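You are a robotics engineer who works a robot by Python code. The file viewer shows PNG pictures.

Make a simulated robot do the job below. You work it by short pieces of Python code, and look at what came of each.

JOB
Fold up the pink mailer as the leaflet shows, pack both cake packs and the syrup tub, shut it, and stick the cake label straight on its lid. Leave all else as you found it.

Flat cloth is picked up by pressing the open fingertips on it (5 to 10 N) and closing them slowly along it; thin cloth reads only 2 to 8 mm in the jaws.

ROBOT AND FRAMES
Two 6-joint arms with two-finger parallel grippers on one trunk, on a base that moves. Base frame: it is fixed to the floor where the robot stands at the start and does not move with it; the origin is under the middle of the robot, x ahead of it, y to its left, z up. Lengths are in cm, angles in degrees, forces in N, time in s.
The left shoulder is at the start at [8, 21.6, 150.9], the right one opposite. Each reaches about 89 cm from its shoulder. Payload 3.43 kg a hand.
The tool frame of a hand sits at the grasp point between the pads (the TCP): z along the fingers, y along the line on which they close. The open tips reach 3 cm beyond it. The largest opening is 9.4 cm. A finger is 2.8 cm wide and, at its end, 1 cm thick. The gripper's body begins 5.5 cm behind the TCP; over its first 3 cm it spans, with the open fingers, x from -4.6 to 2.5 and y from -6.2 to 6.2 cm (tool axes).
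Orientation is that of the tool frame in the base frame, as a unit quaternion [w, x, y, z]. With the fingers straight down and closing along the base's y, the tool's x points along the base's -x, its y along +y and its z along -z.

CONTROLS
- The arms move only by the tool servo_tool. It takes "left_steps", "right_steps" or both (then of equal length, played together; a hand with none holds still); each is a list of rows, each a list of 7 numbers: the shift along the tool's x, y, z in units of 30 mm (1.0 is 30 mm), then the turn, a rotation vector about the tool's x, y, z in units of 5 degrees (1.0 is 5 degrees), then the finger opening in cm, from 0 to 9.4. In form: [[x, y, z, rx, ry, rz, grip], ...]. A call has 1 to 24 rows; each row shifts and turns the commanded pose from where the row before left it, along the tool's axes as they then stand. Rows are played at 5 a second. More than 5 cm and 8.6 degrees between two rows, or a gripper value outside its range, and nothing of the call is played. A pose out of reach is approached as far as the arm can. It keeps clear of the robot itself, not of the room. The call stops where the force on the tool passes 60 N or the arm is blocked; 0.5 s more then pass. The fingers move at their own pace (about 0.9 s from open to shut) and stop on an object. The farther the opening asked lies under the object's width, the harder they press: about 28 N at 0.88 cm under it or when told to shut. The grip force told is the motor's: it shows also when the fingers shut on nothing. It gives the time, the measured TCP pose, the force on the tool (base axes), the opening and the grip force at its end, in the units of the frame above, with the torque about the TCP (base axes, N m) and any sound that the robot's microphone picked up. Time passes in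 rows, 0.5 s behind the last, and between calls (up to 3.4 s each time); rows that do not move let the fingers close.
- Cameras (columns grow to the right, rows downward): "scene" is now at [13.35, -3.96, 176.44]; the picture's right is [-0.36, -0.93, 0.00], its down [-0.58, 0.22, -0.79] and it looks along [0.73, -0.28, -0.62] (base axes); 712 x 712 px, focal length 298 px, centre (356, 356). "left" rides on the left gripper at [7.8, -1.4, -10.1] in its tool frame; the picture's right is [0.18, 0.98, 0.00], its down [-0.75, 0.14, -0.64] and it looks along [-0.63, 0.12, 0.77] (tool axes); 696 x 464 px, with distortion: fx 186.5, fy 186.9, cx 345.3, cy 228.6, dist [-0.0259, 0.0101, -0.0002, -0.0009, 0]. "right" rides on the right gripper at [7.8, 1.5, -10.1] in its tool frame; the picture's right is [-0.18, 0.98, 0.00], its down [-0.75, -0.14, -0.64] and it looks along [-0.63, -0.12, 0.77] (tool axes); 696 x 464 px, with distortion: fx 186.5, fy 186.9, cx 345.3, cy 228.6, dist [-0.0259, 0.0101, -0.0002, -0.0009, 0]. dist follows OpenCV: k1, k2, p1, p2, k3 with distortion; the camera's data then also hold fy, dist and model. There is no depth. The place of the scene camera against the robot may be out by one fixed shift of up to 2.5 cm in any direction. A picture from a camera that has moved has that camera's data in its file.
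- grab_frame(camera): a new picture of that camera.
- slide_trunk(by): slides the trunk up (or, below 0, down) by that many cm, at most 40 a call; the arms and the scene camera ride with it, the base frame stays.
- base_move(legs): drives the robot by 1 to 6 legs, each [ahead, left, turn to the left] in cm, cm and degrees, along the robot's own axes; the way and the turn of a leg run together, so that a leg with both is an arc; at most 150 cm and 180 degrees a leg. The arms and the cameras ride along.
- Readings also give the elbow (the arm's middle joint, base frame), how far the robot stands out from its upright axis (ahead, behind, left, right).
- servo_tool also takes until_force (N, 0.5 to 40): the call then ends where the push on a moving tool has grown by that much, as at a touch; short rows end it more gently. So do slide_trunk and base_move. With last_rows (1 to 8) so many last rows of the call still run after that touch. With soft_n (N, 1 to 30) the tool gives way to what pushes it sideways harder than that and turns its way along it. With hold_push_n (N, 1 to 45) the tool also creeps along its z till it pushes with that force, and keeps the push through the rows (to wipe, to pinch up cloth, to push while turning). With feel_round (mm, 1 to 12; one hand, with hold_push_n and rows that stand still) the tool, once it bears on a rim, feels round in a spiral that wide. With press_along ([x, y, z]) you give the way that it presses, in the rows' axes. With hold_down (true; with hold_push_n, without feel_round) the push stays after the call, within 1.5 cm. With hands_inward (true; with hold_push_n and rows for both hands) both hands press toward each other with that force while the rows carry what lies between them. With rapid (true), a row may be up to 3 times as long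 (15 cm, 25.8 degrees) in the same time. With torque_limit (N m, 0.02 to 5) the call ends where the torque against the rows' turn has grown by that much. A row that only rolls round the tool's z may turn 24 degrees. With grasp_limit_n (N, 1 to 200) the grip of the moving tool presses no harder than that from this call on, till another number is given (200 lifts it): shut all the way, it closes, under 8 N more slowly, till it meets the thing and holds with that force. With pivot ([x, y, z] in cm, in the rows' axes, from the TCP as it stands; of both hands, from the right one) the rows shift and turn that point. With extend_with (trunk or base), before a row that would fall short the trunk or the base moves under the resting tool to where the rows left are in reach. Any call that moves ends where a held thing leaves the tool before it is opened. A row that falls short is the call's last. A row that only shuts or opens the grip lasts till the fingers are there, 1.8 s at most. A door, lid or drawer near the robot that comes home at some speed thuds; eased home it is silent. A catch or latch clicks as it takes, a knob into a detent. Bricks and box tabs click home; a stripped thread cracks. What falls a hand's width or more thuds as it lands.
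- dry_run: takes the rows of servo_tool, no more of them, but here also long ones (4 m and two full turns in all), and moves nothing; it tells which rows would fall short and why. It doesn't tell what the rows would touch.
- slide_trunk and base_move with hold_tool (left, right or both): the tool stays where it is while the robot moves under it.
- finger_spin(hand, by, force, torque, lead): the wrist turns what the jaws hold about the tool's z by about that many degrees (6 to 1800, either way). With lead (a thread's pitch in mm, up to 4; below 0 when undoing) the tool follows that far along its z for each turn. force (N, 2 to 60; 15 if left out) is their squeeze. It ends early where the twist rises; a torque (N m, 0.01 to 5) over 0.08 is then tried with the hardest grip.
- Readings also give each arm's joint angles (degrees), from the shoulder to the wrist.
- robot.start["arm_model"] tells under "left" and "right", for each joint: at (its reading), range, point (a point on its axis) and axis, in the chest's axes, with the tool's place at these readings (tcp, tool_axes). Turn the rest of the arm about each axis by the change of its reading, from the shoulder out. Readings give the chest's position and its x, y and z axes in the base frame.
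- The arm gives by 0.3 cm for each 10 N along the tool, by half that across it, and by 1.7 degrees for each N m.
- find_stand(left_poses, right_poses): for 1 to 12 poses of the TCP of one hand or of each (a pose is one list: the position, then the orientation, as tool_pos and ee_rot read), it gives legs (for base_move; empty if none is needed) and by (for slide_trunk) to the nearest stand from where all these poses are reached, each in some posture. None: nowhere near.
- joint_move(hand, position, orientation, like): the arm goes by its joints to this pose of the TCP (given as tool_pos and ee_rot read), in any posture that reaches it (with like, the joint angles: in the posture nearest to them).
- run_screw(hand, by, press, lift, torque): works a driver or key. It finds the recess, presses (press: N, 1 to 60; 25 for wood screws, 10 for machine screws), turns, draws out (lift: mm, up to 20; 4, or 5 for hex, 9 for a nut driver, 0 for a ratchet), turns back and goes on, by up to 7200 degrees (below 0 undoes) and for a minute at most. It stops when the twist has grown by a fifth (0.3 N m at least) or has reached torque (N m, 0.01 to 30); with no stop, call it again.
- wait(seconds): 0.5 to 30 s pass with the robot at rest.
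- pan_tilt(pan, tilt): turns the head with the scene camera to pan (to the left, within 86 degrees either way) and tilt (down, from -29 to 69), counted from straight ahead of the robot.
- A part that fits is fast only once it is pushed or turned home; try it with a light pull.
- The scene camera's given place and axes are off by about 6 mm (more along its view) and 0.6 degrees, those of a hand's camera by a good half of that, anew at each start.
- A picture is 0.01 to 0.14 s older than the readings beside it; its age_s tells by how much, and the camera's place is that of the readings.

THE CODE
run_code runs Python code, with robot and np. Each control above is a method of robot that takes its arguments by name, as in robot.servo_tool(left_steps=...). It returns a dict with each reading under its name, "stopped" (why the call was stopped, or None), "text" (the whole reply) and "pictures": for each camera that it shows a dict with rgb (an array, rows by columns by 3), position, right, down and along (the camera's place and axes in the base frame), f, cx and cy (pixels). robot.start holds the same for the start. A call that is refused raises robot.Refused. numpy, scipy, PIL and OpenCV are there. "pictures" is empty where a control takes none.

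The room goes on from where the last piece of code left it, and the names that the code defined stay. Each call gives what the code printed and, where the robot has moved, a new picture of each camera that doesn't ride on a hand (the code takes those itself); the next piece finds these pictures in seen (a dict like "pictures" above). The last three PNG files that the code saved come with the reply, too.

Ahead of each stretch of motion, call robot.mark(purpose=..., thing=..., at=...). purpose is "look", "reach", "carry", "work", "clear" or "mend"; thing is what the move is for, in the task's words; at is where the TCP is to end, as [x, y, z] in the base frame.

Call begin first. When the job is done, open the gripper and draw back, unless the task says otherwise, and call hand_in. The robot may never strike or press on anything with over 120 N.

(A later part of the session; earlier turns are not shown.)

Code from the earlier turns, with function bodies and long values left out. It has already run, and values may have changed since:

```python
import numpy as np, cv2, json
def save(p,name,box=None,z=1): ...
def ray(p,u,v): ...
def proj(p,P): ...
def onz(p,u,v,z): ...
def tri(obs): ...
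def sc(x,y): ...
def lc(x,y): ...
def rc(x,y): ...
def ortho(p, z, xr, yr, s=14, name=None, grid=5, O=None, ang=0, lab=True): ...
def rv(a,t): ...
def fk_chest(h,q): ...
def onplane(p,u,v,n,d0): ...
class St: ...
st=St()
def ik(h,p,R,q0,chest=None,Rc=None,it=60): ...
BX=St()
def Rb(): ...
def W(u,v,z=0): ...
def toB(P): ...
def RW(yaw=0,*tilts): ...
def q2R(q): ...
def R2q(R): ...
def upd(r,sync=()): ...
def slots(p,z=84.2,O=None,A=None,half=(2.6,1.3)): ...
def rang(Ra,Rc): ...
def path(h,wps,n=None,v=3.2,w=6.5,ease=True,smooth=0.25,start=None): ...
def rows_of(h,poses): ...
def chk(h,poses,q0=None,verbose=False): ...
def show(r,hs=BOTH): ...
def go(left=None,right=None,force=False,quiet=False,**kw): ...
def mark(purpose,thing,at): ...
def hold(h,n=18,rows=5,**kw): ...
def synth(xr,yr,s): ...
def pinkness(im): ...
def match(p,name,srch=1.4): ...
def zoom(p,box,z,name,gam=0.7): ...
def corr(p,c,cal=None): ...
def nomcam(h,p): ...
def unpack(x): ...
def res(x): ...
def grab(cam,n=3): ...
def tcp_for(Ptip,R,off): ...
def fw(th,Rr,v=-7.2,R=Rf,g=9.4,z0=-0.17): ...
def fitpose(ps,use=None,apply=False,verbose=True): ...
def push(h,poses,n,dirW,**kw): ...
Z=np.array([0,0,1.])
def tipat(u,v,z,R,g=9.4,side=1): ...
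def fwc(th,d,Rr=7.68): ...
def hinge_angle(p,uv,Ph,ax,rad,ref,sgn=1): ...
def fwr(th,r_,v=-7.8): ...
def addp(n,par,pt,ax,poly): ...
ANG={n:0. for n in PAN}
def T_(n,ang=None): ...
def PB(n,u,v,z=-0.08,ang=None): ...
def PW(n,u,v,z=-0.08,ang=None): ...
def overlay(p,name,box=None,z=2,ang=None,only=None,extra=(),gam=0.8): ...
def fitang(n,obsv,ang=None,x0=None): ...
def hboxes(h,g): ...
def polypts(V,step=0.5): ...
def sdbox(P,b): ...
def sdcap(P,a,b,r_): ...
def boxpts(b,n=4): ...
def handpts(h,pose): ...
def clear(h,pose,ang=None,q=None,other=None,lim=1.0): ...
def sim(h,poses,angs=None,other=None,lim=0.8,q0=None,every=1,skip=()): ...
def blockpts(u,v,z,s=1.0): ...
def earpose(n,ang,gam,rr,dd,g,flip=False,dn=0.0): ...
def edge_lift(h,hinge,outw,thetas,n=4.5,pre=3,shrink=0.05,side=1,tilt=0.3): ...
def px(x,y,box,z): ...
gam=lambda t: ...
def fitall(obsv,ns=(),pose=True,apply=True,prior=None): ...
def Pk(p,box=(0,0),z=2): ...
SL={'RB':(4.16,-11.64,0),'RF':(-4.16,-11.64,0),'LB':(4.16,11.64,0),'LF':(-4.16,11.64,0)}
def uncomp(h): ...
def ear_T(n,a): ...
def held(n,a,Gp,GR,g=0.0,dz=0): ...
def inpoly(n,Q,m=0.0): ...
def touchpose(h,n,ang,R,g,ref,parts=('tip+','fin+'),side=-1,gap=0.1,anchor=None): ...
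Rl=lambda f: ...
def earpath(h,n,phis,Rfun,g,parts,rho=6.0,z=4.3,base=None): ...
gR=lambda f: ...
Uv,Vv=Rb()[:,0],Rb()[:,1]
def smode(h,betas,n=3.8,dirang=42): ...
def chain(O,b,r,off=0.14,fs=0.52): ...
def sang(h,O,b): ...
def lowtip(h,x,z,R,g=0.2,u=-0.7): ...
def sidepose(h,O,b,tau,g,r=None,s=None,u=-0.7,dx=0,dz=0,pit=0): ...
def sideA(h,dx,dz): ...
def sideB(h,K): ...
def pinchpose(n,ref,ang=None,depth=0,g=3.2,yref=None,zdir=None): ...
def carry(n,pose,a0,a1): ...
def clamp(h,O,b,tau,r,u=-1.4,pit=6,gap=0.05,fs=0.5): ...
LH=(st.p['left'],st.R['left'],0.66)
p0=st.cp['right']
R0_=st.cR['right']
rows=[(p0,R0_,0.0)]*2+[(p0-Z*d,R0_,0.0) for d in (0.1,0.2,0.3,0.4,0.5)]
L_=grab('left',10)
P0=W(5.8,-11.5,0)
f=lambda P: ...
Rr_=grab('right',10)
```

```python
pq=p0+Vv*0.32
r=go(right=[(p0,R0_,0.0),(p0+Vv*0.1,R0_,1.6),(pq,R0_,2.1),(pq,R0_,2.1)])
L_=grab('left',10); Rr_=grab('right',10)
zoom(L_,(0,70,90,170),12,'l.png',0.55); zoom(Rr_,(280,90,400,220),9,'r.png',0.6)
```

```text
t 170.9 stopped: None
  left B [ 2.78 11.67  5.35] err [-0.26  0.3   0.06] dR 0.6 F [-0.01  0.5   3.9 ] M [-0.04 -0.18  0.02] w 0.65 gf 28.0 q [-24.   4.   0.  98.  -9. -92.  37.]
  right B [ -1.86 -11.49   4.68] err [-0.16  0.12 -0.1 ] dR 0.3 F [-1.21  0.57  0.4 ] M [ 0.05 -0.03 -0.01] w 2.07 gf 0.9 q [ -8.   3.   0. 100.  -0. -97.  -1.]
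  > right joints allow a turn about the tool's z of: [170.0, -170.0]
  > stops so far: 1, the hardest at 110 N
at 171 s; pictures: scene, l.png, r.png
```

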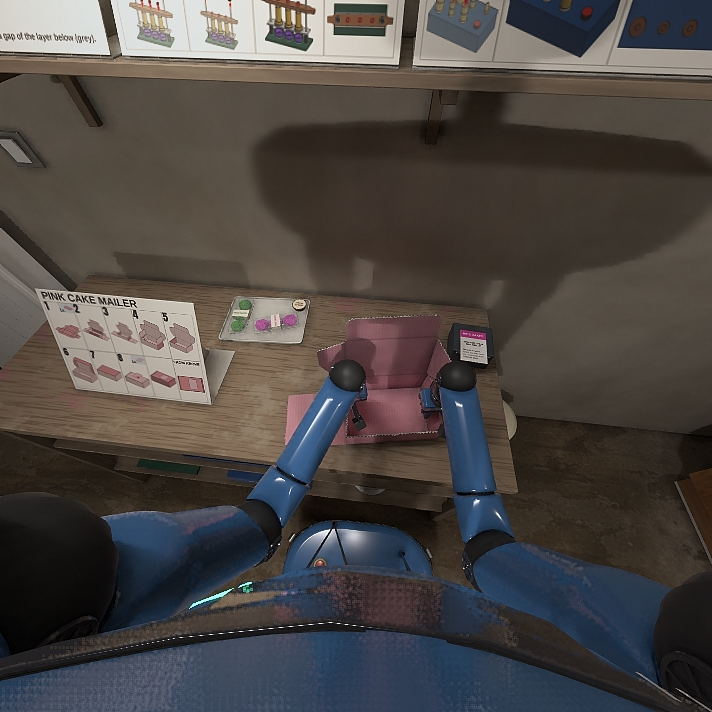

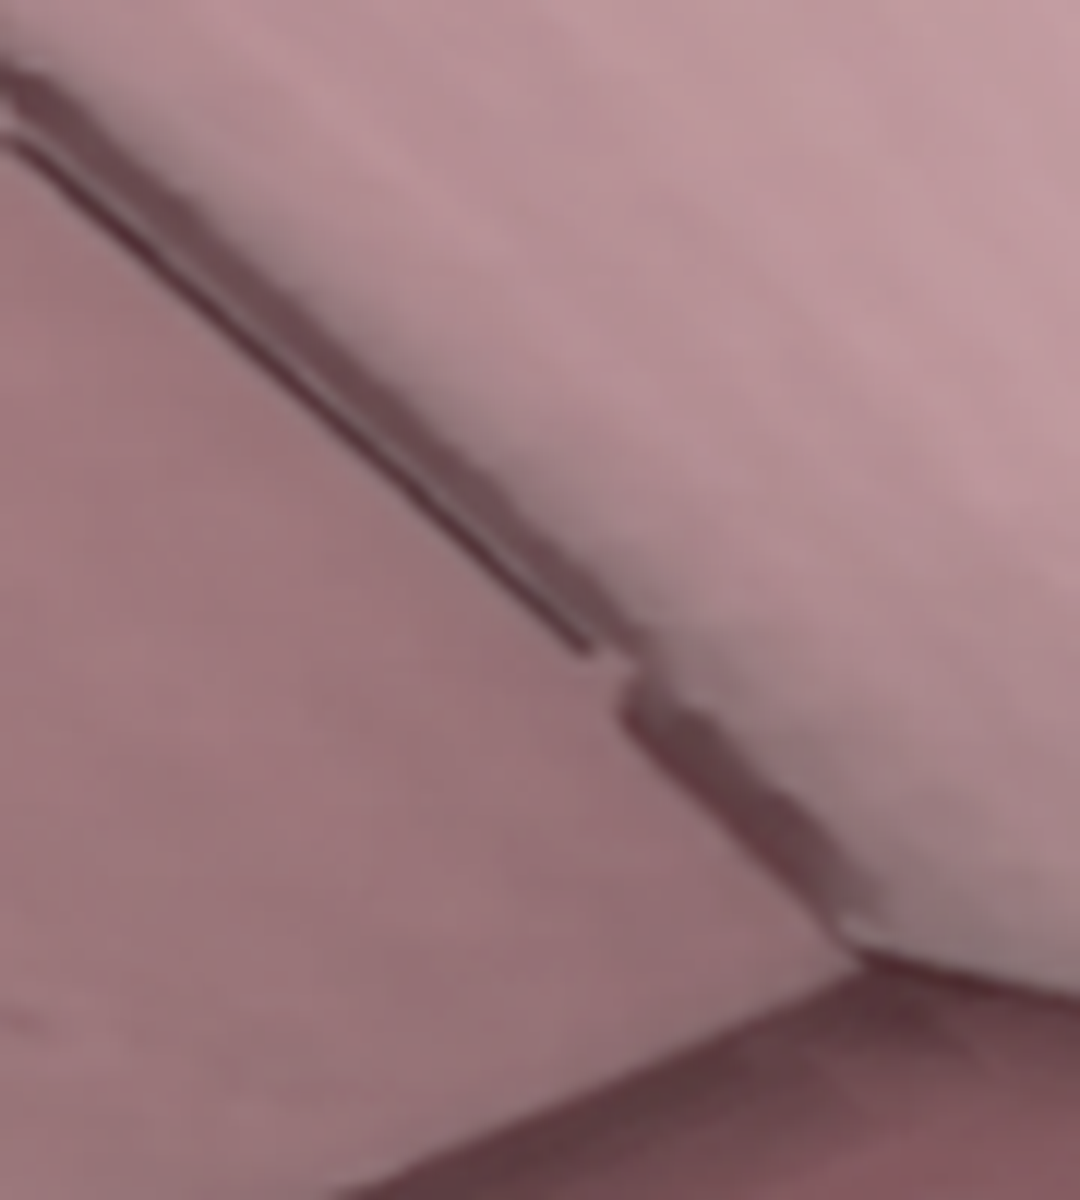

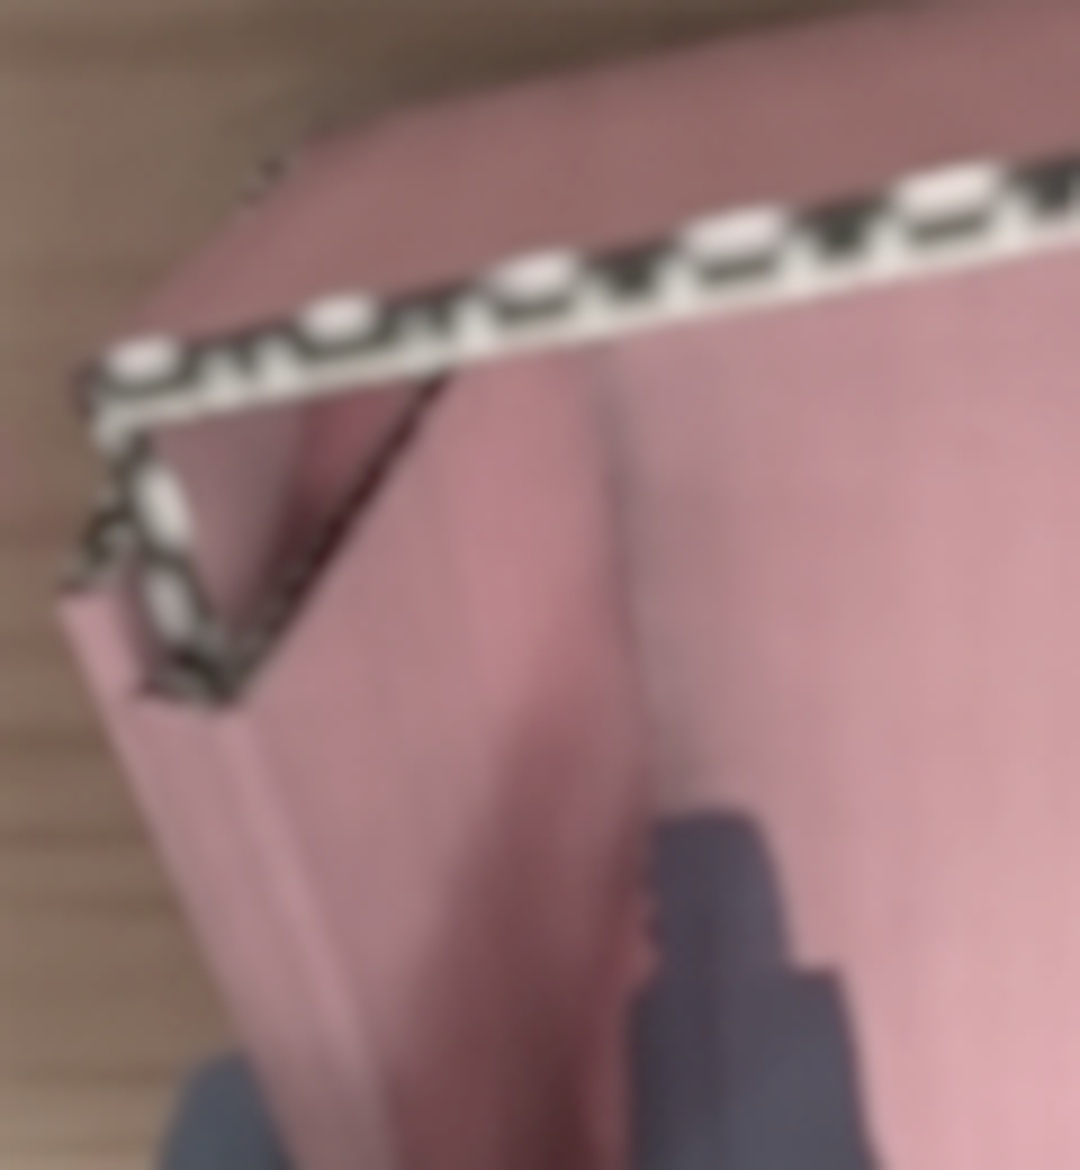

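```python
S=grab('scene',6)
P=Pk(S,(280,270),5); Pr=Pk(Rr_,(280,90),9)
zoom(S,(280,270,540,460),5,'s2.png',0.8); zoom(Rr_,(0,0,696,464),2,'r.png',0.7); zoom(L_,(0,0,696,464),2,'l.png',0.7)
```

```text
at 171 s; pictures: s2.png, r.png, l.png
```

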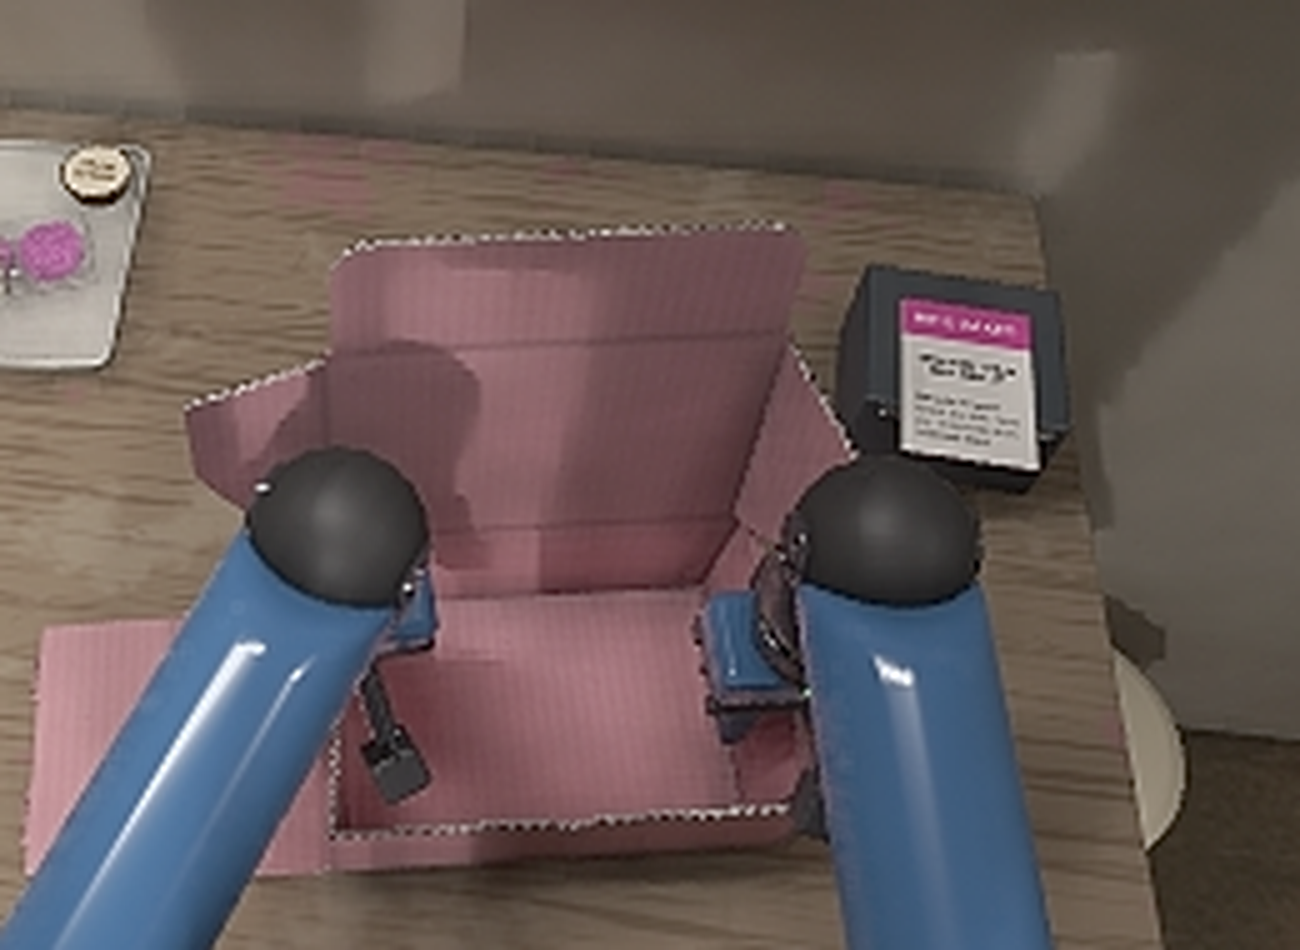

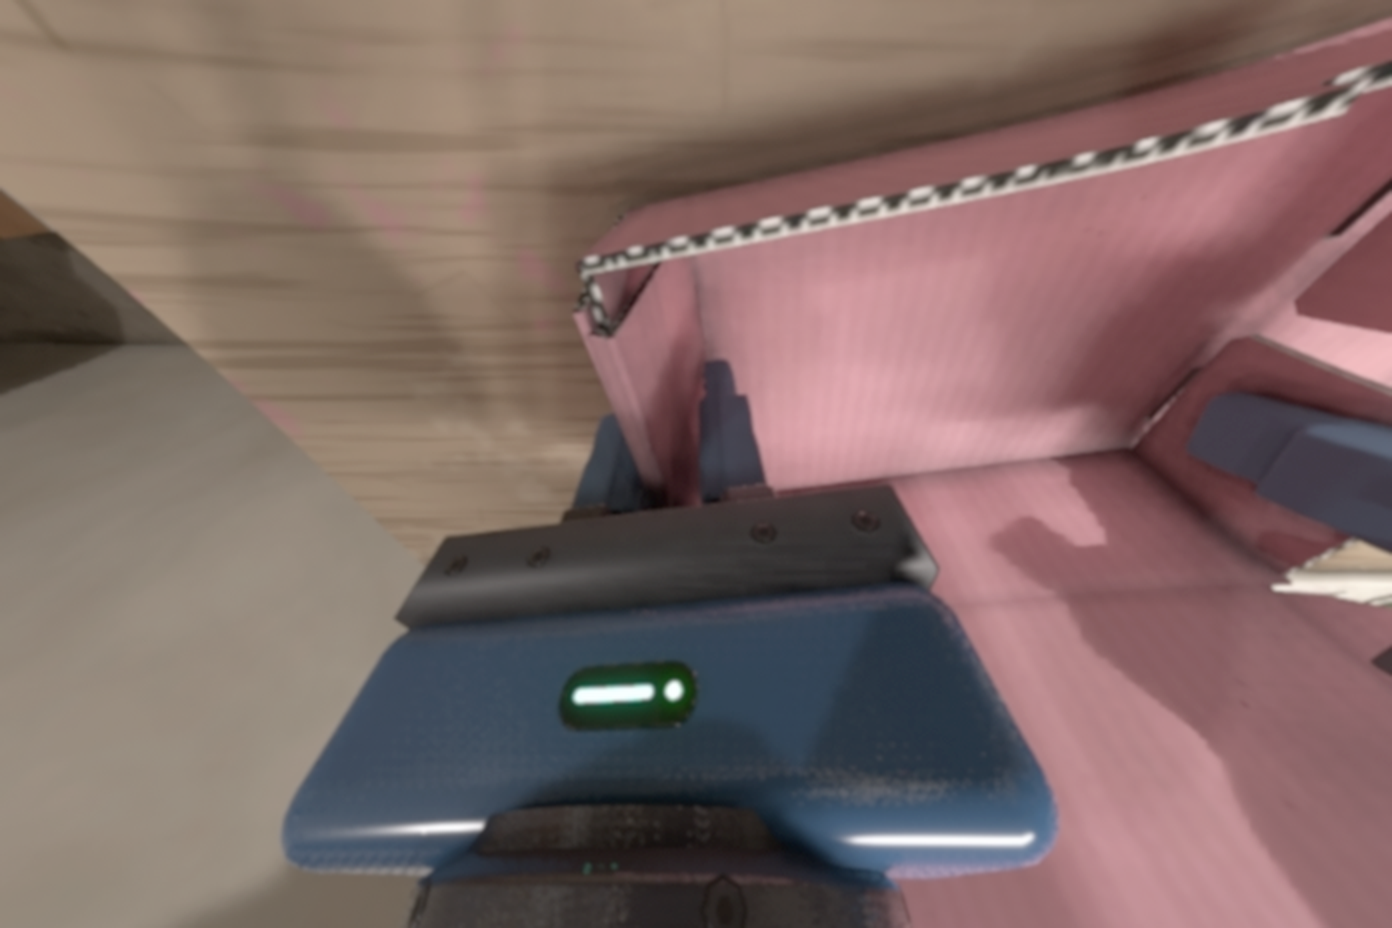

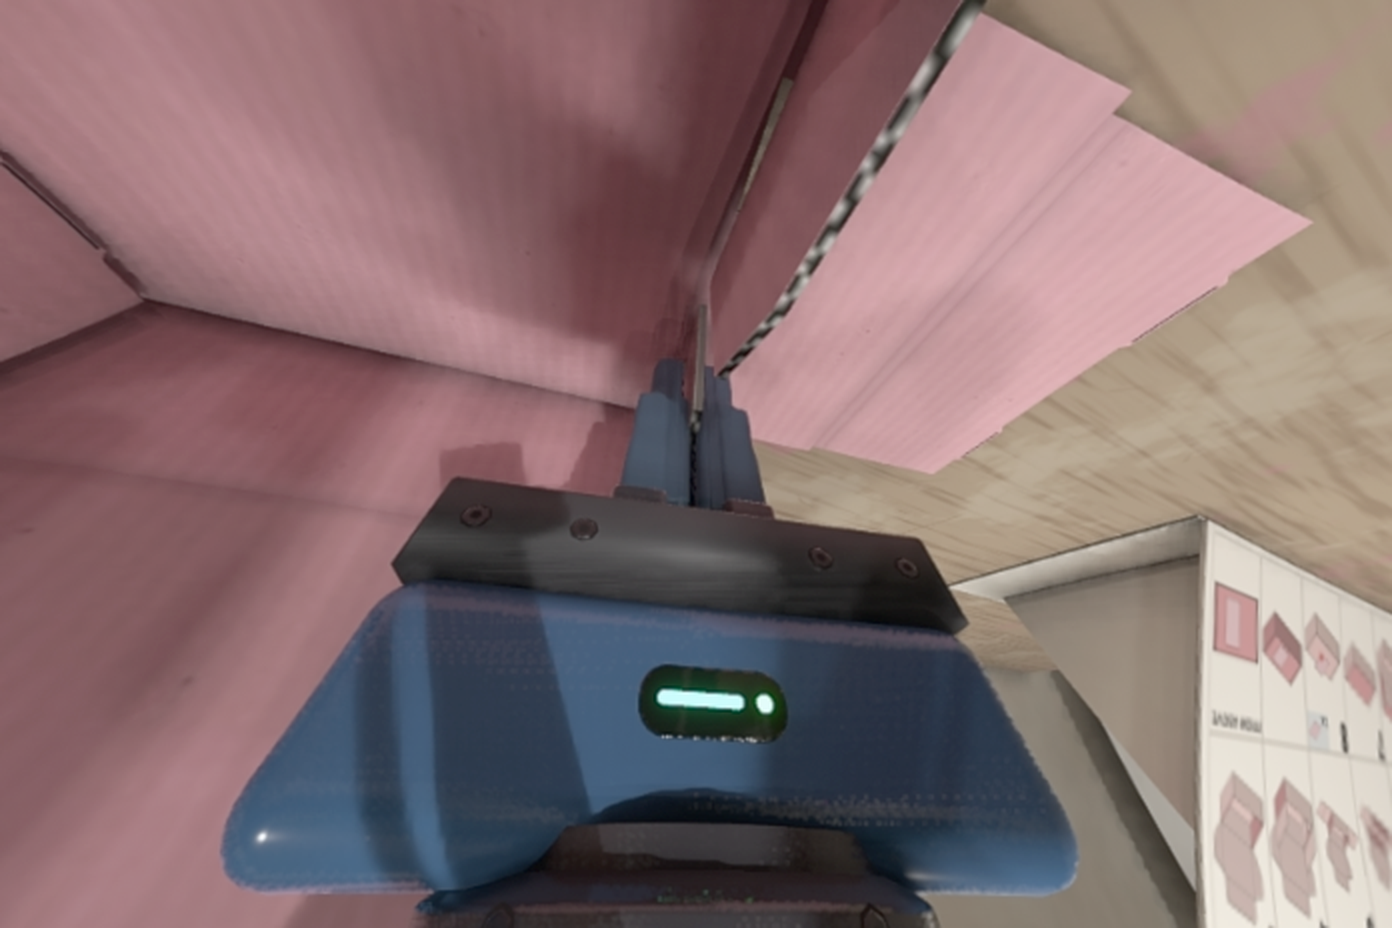

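```python
P=Pk(S,(280,270),5); Pr=Pk(Rr_,(0,0),2); Pl=Pk(L_,(0,0),2)
obs=[P(560,234,'T',((38.1,-9),(38.1,9))),P(400,242,'T',((38.1,-9),(38.1,9))),P(740,227,'T',((38.1,-9),(38.1,9))),P(560,341,'lid',((31,-9),(31,9))),
P(600,523,'B',((15.7,-9),(15.7,9))),P(185,408,'wL',(27.9,18.05)),P(850,446,'wR',((27.9,-18.05),(30.2,-11.15))),
P(42,629,'IL',(7.25,28.4)),Pl(1312,222,'IL',(-7.25,28.4)),Pl(932,472,'IL',(7.25,28.4)),Pl(1131,92,'OL',(-7.95,20.05)),
Pl(400,355,'base',((7.75,-9),(7.75,9))),Pr(1000,462,'base',((7.75,-9),(7.75,9))),
P(335,838,'F',(-15.6,12)),Pr(580,268,'F',(-15.6,-12)),Pr(1000,181,'F',((-15.6,-9),(-15.6,9))),P(700,815,'F',((-15.6,-9),(-15.6,9))),Pr(576,312,'OR',(-7.95,-20.05)),
Pr(900,156,'base',((-7.95,-9),(-7.95,9))),Pl(722,377,'eFL',(-13.9,19.45))]
fitall(obs,['B','lid','wR','OR','F','eFL'],pose=True,prior={'OR':5})
ANG.update({'SR':55,'IR':119})
print(BX.O,BX.A)
def palmpose(h,pit,ut,zt,vc,g): 
    R=RW(0)@rv([0,1,0],-pit); return (W(ut,vc,zt)-R@[0,0,3],R,g)
vc=toB(st.cp['right'])[1]; print(toB(st.p['right']),toB(st.cp['right']))
wp=[palmpose('right',16,-0.6,1.9,vc,2.1),palmpose('right',26,0.3,2.05,vc,2.1),palmpose('right',26,0.3,1.2,-11.9,1.35)]
sim('right',wp,other=LH,lim=1.2)
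for w_ in wp: print(toB(w_[0]+w_[1]@[2.5,0,-5.5]).round(2),toB(w_[0]+w_[1]@[1.4,0,3]).round(2),toB(w_[0]+w_[1]@[7.8,1.5,-10.1]).round(2))
overlay(Rr_,'r.png',(0,0,696,464),2)
```

```text
pose [ 0.05  0.08 -0.01] {'B': 90.0, 'lid': -4.5, 'wR': 68.4, 'OR': 88.9, 'F': 83.5, 'eFL': 94.9} res [ 0.1 -0.1 -0.1  0.1 -0.  -0.   0.  -0.  -0.   0.2 -0.3  0.1 -0.3 -0.6
 -0.9 -0.8  0.4 -0.3 -0.2 -0.6 -0.5 -0.3 -0.3  0.9  0.7  0.3 -0.7  0.5
 -0.4  0.2 -0.7  0.2  0.   0.1  0.6  1.1 -0.1  0.9]
[ 51.34 -19.25  85.2 ] -1.3794936383513399
[ -1.91 -11.57   4.68] [ -1.75 -11.69   4.78]
0 [ -1.4 -11.7   4.8] q [ -7  -3 105   0 -86  -1] dq10  {'tip-/eFR': 0.53, 'fin-/eFR': 0.53, 'tip+/eBR': 1.15, 'tip-/eBR': 0.79, 'fin-/eBR': 0.88, 'tip-/OR': 0.33, 'fin-/OR': 0.27, 'fin+/SR': 1.15, 'fin-/SR': 0.27, 'tip+/IR': 0.37, 'fin+/IR': 0.66, 'fin-/IR': 0.79}
1 [ -1.  -11.7   4.7] q [ -7  -7 107   1 -74  -2] dq12  {'tip-/eFR': 0.53, 'fin-/eFR': 0.53, 'body/eFR': 0.9, 'tip+/eBR': 1.15, 'fin+/eBR': 1.15, 'tip-/eBR': 0.78, 'fin-/eBR': 0.79, 'tip-/OR': 0.32, 'fin-/OR': 0.27, 'body/OR': 0.8, 'fin+/SR': 1.15, 'fin-/SR': 0.27, 'body/SR': 0.42, 'tip+/IR': 0.37, 'fin+/IR': 0.63, 'tip-/IR': 1.17, 'fin-/IR': 0.79, 'body/IR': 0.42}
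2 [ -1.  -11.9   3.9] q [ -7  -7 106   1 -73  -2] dq1  {'tip+/base': 0.6, 'tip-/base': 0.67, 'tip+/eFR': 0.81, 'fin+/eFR': 0.77, 'tip-/eFR': 0.36, 'fin-/eFR': 0.36, 'body/eFR': 0.07, 'tip+/eBR': 0.56, 'fin+/eBR': 0.57, 'tip-/eBR': 0.61, 'fin-/eBR': 0.63, 'tip+/OR': 0.96, 'fin+/OR': 1.01, 'tip-/OR': 0.17, 'fin-/OR': 0.1, 'body/OR': -0.02, 'fin+/SR': 0.56, 'fin-/SR': 0.1, 'body/SR': -0.32, 'tip+/IR': -0.3, 'fin+/IR': -0.04, 'tip-/IR': 1.14, 'fin-/IR': 0.63, 'body/IR': -0.32, 'tip+/table': 0.79, 'tip-/table': 0.79}
[ -5.35 -11.69   9.38] [ -1.95 -11.69   1.51] [-11.71 -10.19  12.34]
[ -5.67 -11.69   8.59] [ -0.96 -11.69   1.44] [-12.45 -10.19  10.4 ]
[ -5.67 -11.9    7.74] [ -0.96 -11.9    0.59] [-12.45 -10.4    9.55]
at 171 s; pictures: r.png
```

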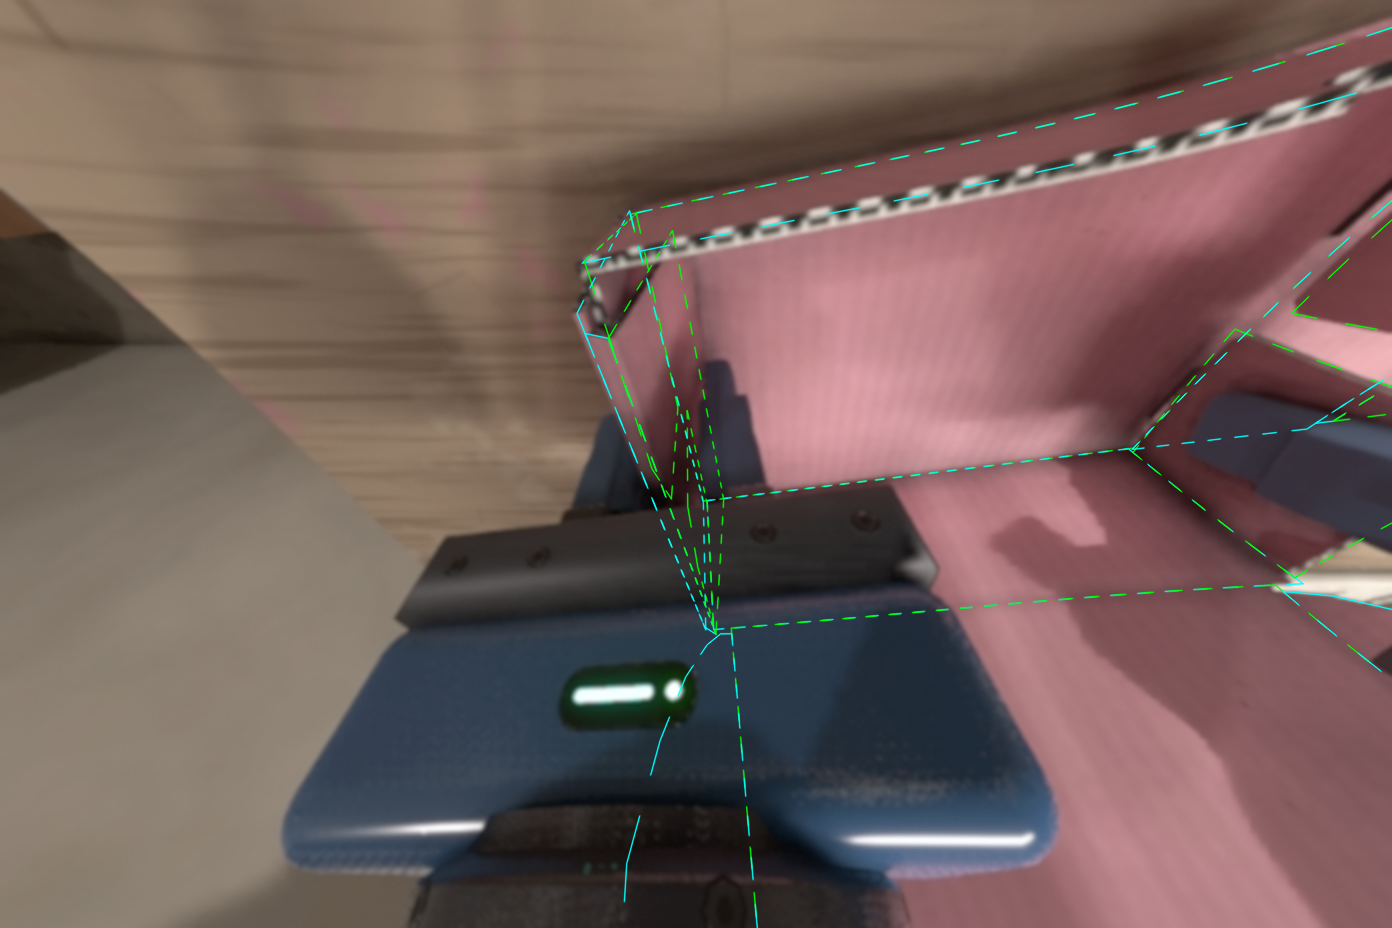

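```python
w2=palmpose('right',26,0.3,2.05,-11.98,1.2)
mark('work','right inner side wall of the mailer',wp[2][0])
pp=path('right',wp[:2],n=6,ease=False,smooth=0.1)+[(w2[0],w2[1],1.4),(w2[0],w2[1],0.5)]
r=go(right=pp,grasp_limit_n=9,until_force=12)
if not r['stopped']:
    rows=[(w2[0]-Z*d,w2[1],0.5) for d in np.arange(0.2,1.81,0.16)]
    r=go(right=rows,until_force=24)
L_=grab('left',10); Rr_=grab('right',10)
print(toB(st.p['right']+st.R['right']@[2.5,0,-5.5]),toB(st.p['right']+st.R['right']@[1.4,0,3]))
zoom(L_,(0,70,90,170),12,'l.png',0.55); zoom(Rr_,(200,60,500,300),4,'r.png',0.6)
```

```text
t 173.5 stopped: None
  left B [ 2.72 11.58  5.35] err [-0.26  0.29  0.06] dR 0.5 F [0.06 1.6  3.5 ] M [-0.03 -0.18  0.06] w 0.65 gf 28.1 q [-24.   5.   0.  98.  -9. -92.  37.]
  right B [ -0.98 -12.1    4.64] err [ 0.04 -0.12 -0.11] dR 0.4 F [-0.25 -2.01  0.5 ] M [ 0.18 -0.06  0.1 ] w 1.46 gf 7.2 q [ -7.  -7.   0. 107.   1. -74.  -2.]
  > right joints allow a turn about the tool's z of: [170.0, -170.0]
  > stops so far: 1, the hardest at 110 N
t 176.2 stopped: stopped in row 11 (right hand): the force on the tool changed by as much as was asked; the commanded pose now lies on the row's line, as far along as the tool got
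  left B [ 2.73 11.63  5.34] err [-0.25  0.34  0.05] dR 0.4 F [ 0.11 -0.6   3.2 ] M [ 0.02 -0.04 -0.02] w 0.65 gf 28.3 q [-24.   4.   0.  99.  -9. -92.  37.]
  right B [ -0.98 -12.07   4.21] err [0. 0. 0.] dR 0.0 F [ 1.32 -0.87  0.  ] M [-0.02  0.32 -0.02] w 1.32 gf 6.5 q [ -7.  -7.   0. 106.   1. -74.  -2.]
  > right joints allow a turn about the tool's z of: [170.0, -170.0]
  > stops so far: 1, the hardest at 110 N
  > stopped in row 11 (right hand): the force on the tool changed by as much as was asked; the commanded pose now lies on the row's line, as far along as the tool got
[ -5.58 -12.09   8.12] [ -0.97 -12.07   0.9 ]
at 176 s; pictures: scene, l.png, r.png
```

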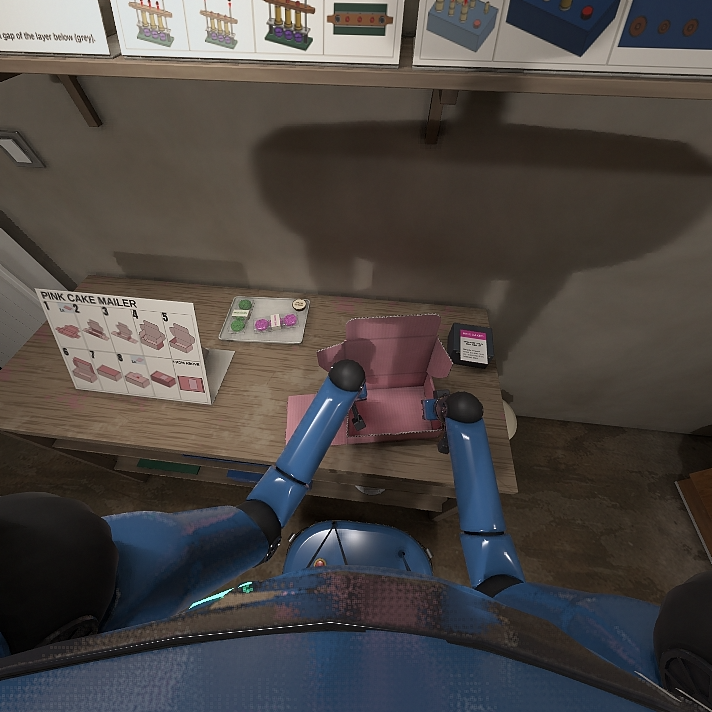

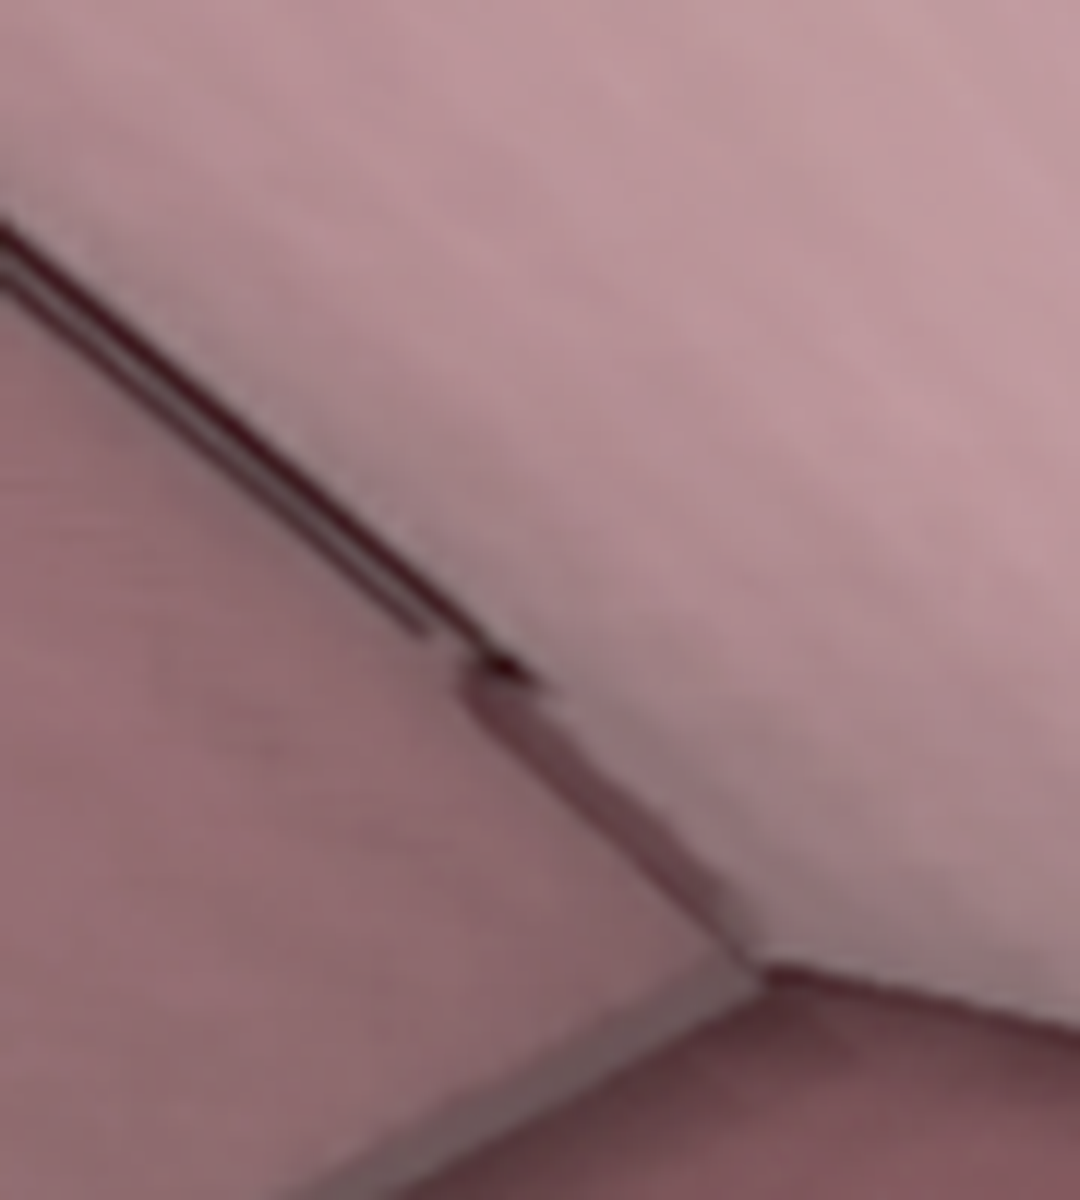

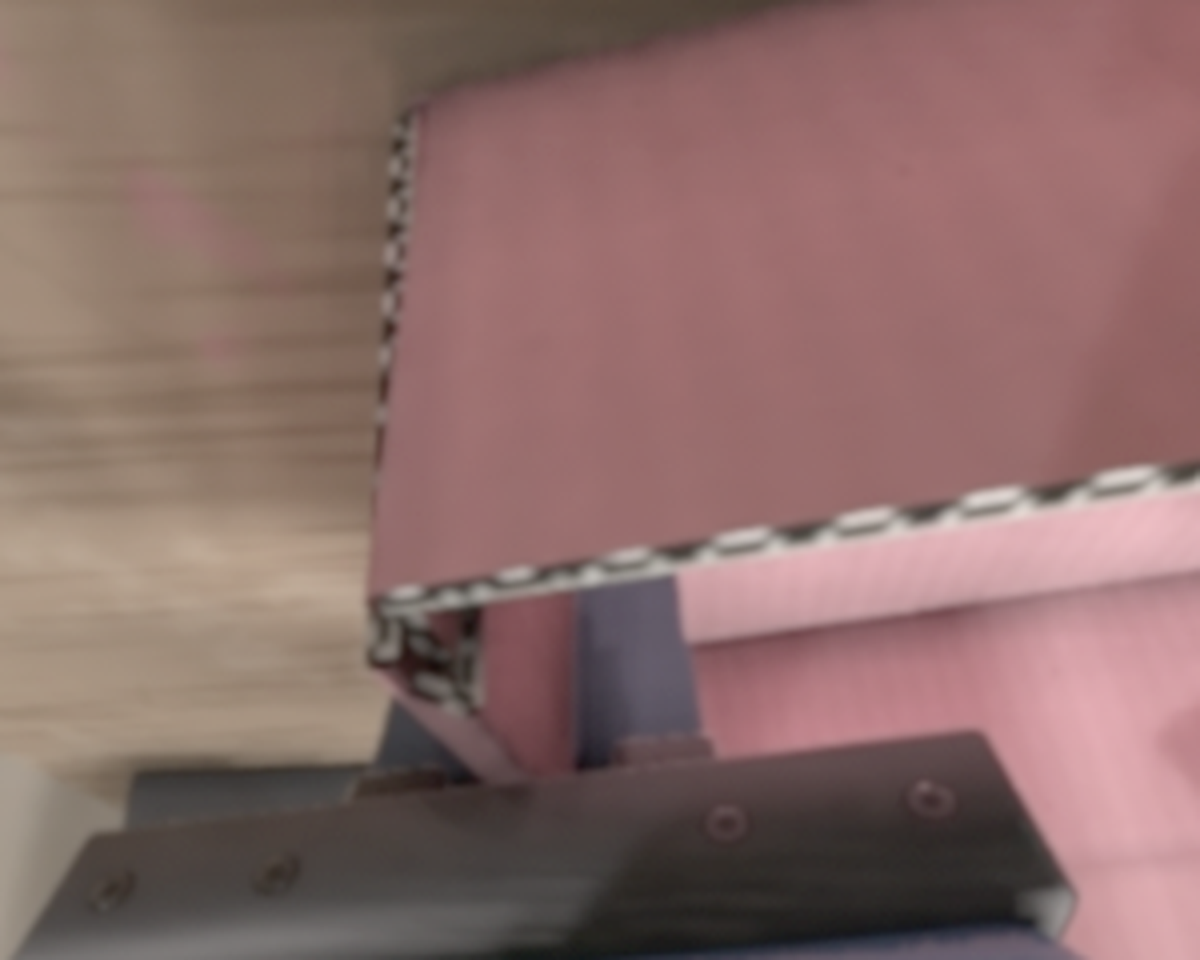

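```python
ANG.update({'SR':55,'IR':125,'OR':90})
zoom(Rr_,(280,195,345,265),16,'r.png',0.6)
overlay(Rr_,'r2.png',(280,195,345,265),16,only=['OR','SR','IR','F','eFR'])
```

```text
at 176 s; pictures: r.png, r2.png
```

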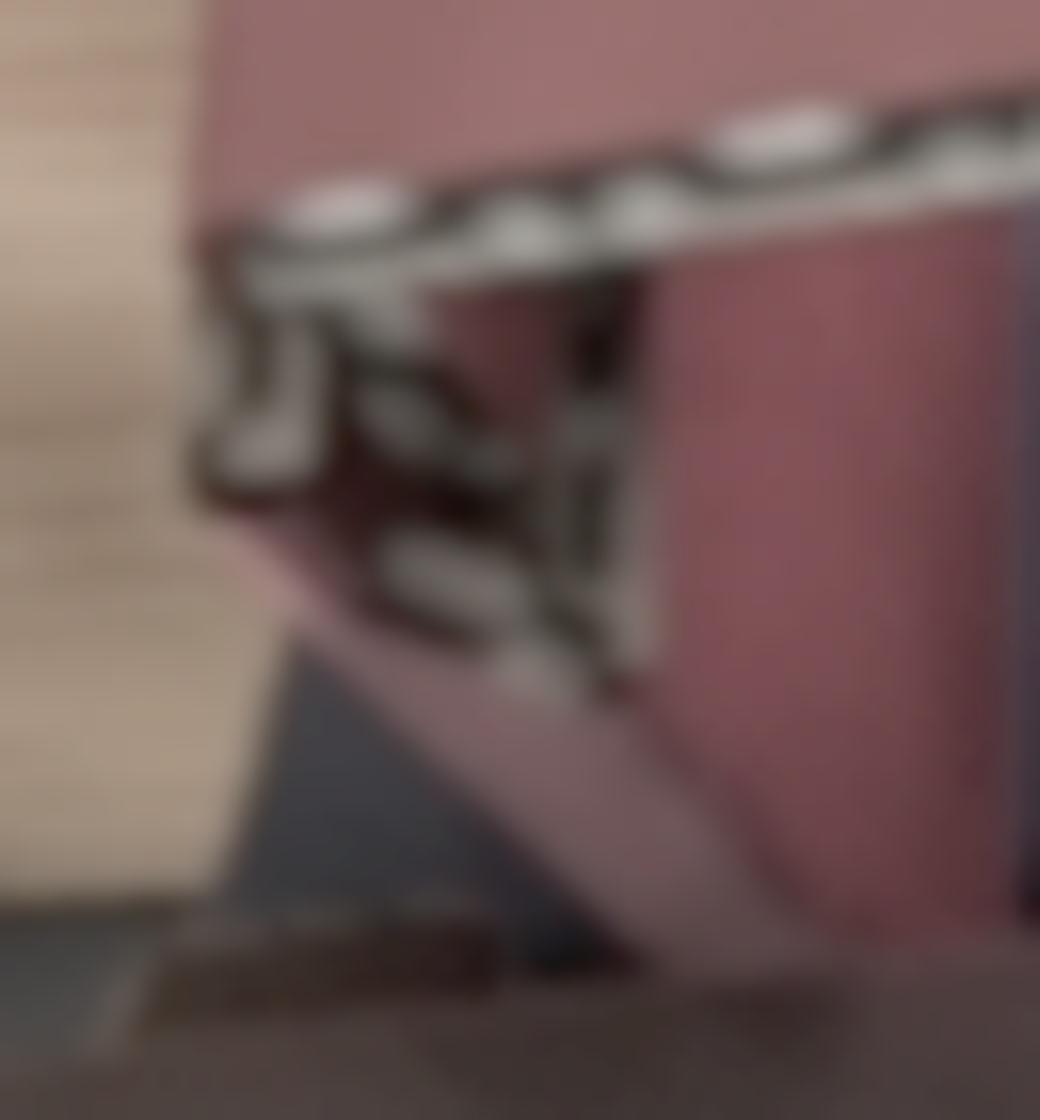

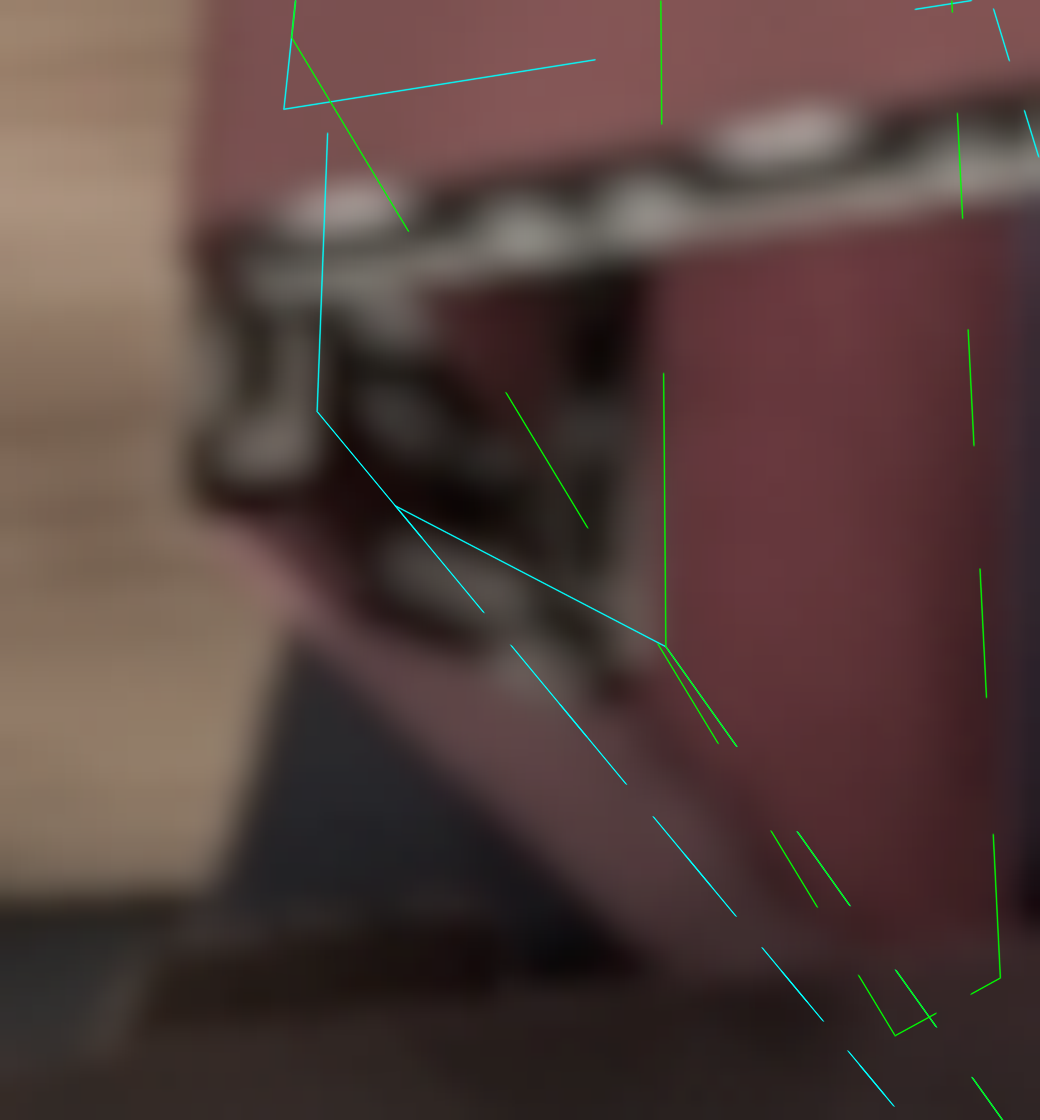

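```python
zd=rv(Vv,-12)@(-Z); print(zd@Rb())
gp=pinchpose('eFL',(-13.2,16.6),zdir=zd,g=3.0); print(toB(gp[0]))
RH=(st.p['right'],st.R['right'],1.3)
upd(st.r,('left',)); st.g['left']=0.66
p0=st.cp['left']
pl_=path('left',[(p0,None,2.6),(W(-0.5,11.45,5.9),None,3.2),gp],v=1.8,w=4)
print(len(pl_)); q=sim('left',pl_,other=RH)
f0=ANG['F']; fs=np.linspace(f0,91,6)[1:]
up=[carry('eFL',(gp[0],gp[1],0),{'F':f0},{'F':b}) for b in fs]
sim('left',up,[{'F':b} for b in fs],other=RH,q0=q,every=2)
```

```text
[ 0.21 -0.   -0.98]
[-3.9  11.61  5.76]
7
0 [ 2.7 11.6  5.3] q [-24   4  98  -9 -92  37] dq0  {'tip+/eBL': 0.76, 'fin+/eBL': 0.76, 'tip-/eBL': 0.35, 'fin-/eBL': 0.35}
1 [ 2.2 11.6  5.4] q [-24   4  99  -9 -92  37] dq0  {}
2 [ 0.4 11.5  5.7] q [-26   2 102  -9 -93  39] dq3  {}
3 [-1.2 11.5  5.9] q [-27   0 105  -9 -94  38] dq2  {}
4 [-2.5 11.5  5.8] q [-28  -2 107  -8 -95  35] dq3  {}
5 [-3.6 11.6  5.8] q [-28  -3 108  -7 -95  32] dq2  {}
6 [-3.9 11.6  5.8] q [-29  -4 109  -7 -95  31] dq0  {}
0 [-3.8 11.6  5.7] q [-28  -3 108  -6 -96  31] dq1  {'tip+/eFL': -0.08, 'fin+/eFL': -0.08, 'tip-/eFL': -0.08, 'fin-/eFL': -0.08}
2 [-3.5 11.6  5.4] q [-26  -1 106  -4 -98  30] dq1  {'tip+/eFL': -0.08, 'fin+/eFL': -0.08, 'tip-/eFL': -0.08, 'fin-/eFL': -0.08}
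4 [-3.2 11.6  5.2] q [ -25    1  104   -2 -100   29] dq1  {'tip+/eFL': -0.08, 'fin+/eFL': -0.08, 'tip-/eFL': -0.08, 'fin-/eFL': -0.08}
at 176 s; pictures: none, as the robot has not moved
```

```python
mark('mend','front wall of the mailer',gp[0])
r=go(left=[(p0,st.cR['left'],2.4)]+[(a,b,max(c,2.8)) for a,b,c in pl_],until_force=6)
L_=grab('left'); overlay(L_,'l.png',(150,0,550,320),3,only=['B','eBL','base','eFL','F'])
if not r['stopped']:
    g0=(st.cp['left'],st.cR['left'],0.0)
    r=go(left=[(g0[0],g0[1],1.5),g0,g0],quiet=True); print(st.w,st.f['left']@Rb(),st.f['right']@Rb())
    up=[carry('eFL',g0,{'F':f0},{'F':b}) for b in fs]
    r=go(left=up,until_force=9)
    Rr_=grab('right',8); L2=grab('left',8)
    zoom(Rr_,(280,195,345,265),12,'r.png',0.6); zoom(L2,(0,0,696,464),2,'l2.png',0.6)
```

```text
t 180.1 stopped: None
  left B [-4.06 11.38  5.83] err [-0.16 -0.23  0.07] dR 0.3 F [ 0.12 -0.8   0.7 ] M [ 0.   -0.01 -0.02] w 3.05 gf 0.1 q [-28.  -4.   0. 109.  -6. -95.  31.]
  right B [ -1.12 -11.97   4.27] err [-0.14  0.11  0.06] dR 0.6 F [ 0.02 -0.8   4.2 ] M [0.07 0.38 0.15] w 1.31 gf 7.9 q [ -7.  -7.   0. 106.   1. -74.  -2.]
  > left joints allow a turn about the tool's z of: [200.0, -140.0]
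  > stops so far: 1, the hardest at 110 N
{'left': 0.64, 'right': 1.31} [ 0.13 -1.1  -0.1 ] [-0.88 -0.92  3.6 ]
t 182.8 stopped: None
  left B [-3.34 11.41  5.45] err [-0.17 -0.2   0.26] dR 0.5 F [0.49 0.51 0.6 ] M [-0.01 -0.02 -0.03] w 0.64 gf 27.8 q [ -26.    0.    0.  104.   -2. -100.   29.]
  right B [ -1.14 -12.     4.24] err [-0.16  0.08  0.03] dR 0.8 F [ 0.26 -2.49  4.8 ] M [ 0.03  0.42 -0.02] w 1.33 gf 7.2 q [ -7.  -7.   0. 106.   1. -74.  -2.]
  > left joints allow a turn about the tool's z of: [200.0, -140.0]
  > stops so far: 1, the hardest at 110 N
at 183 s; pictures: scene, l.png, r.png, l2.png
```

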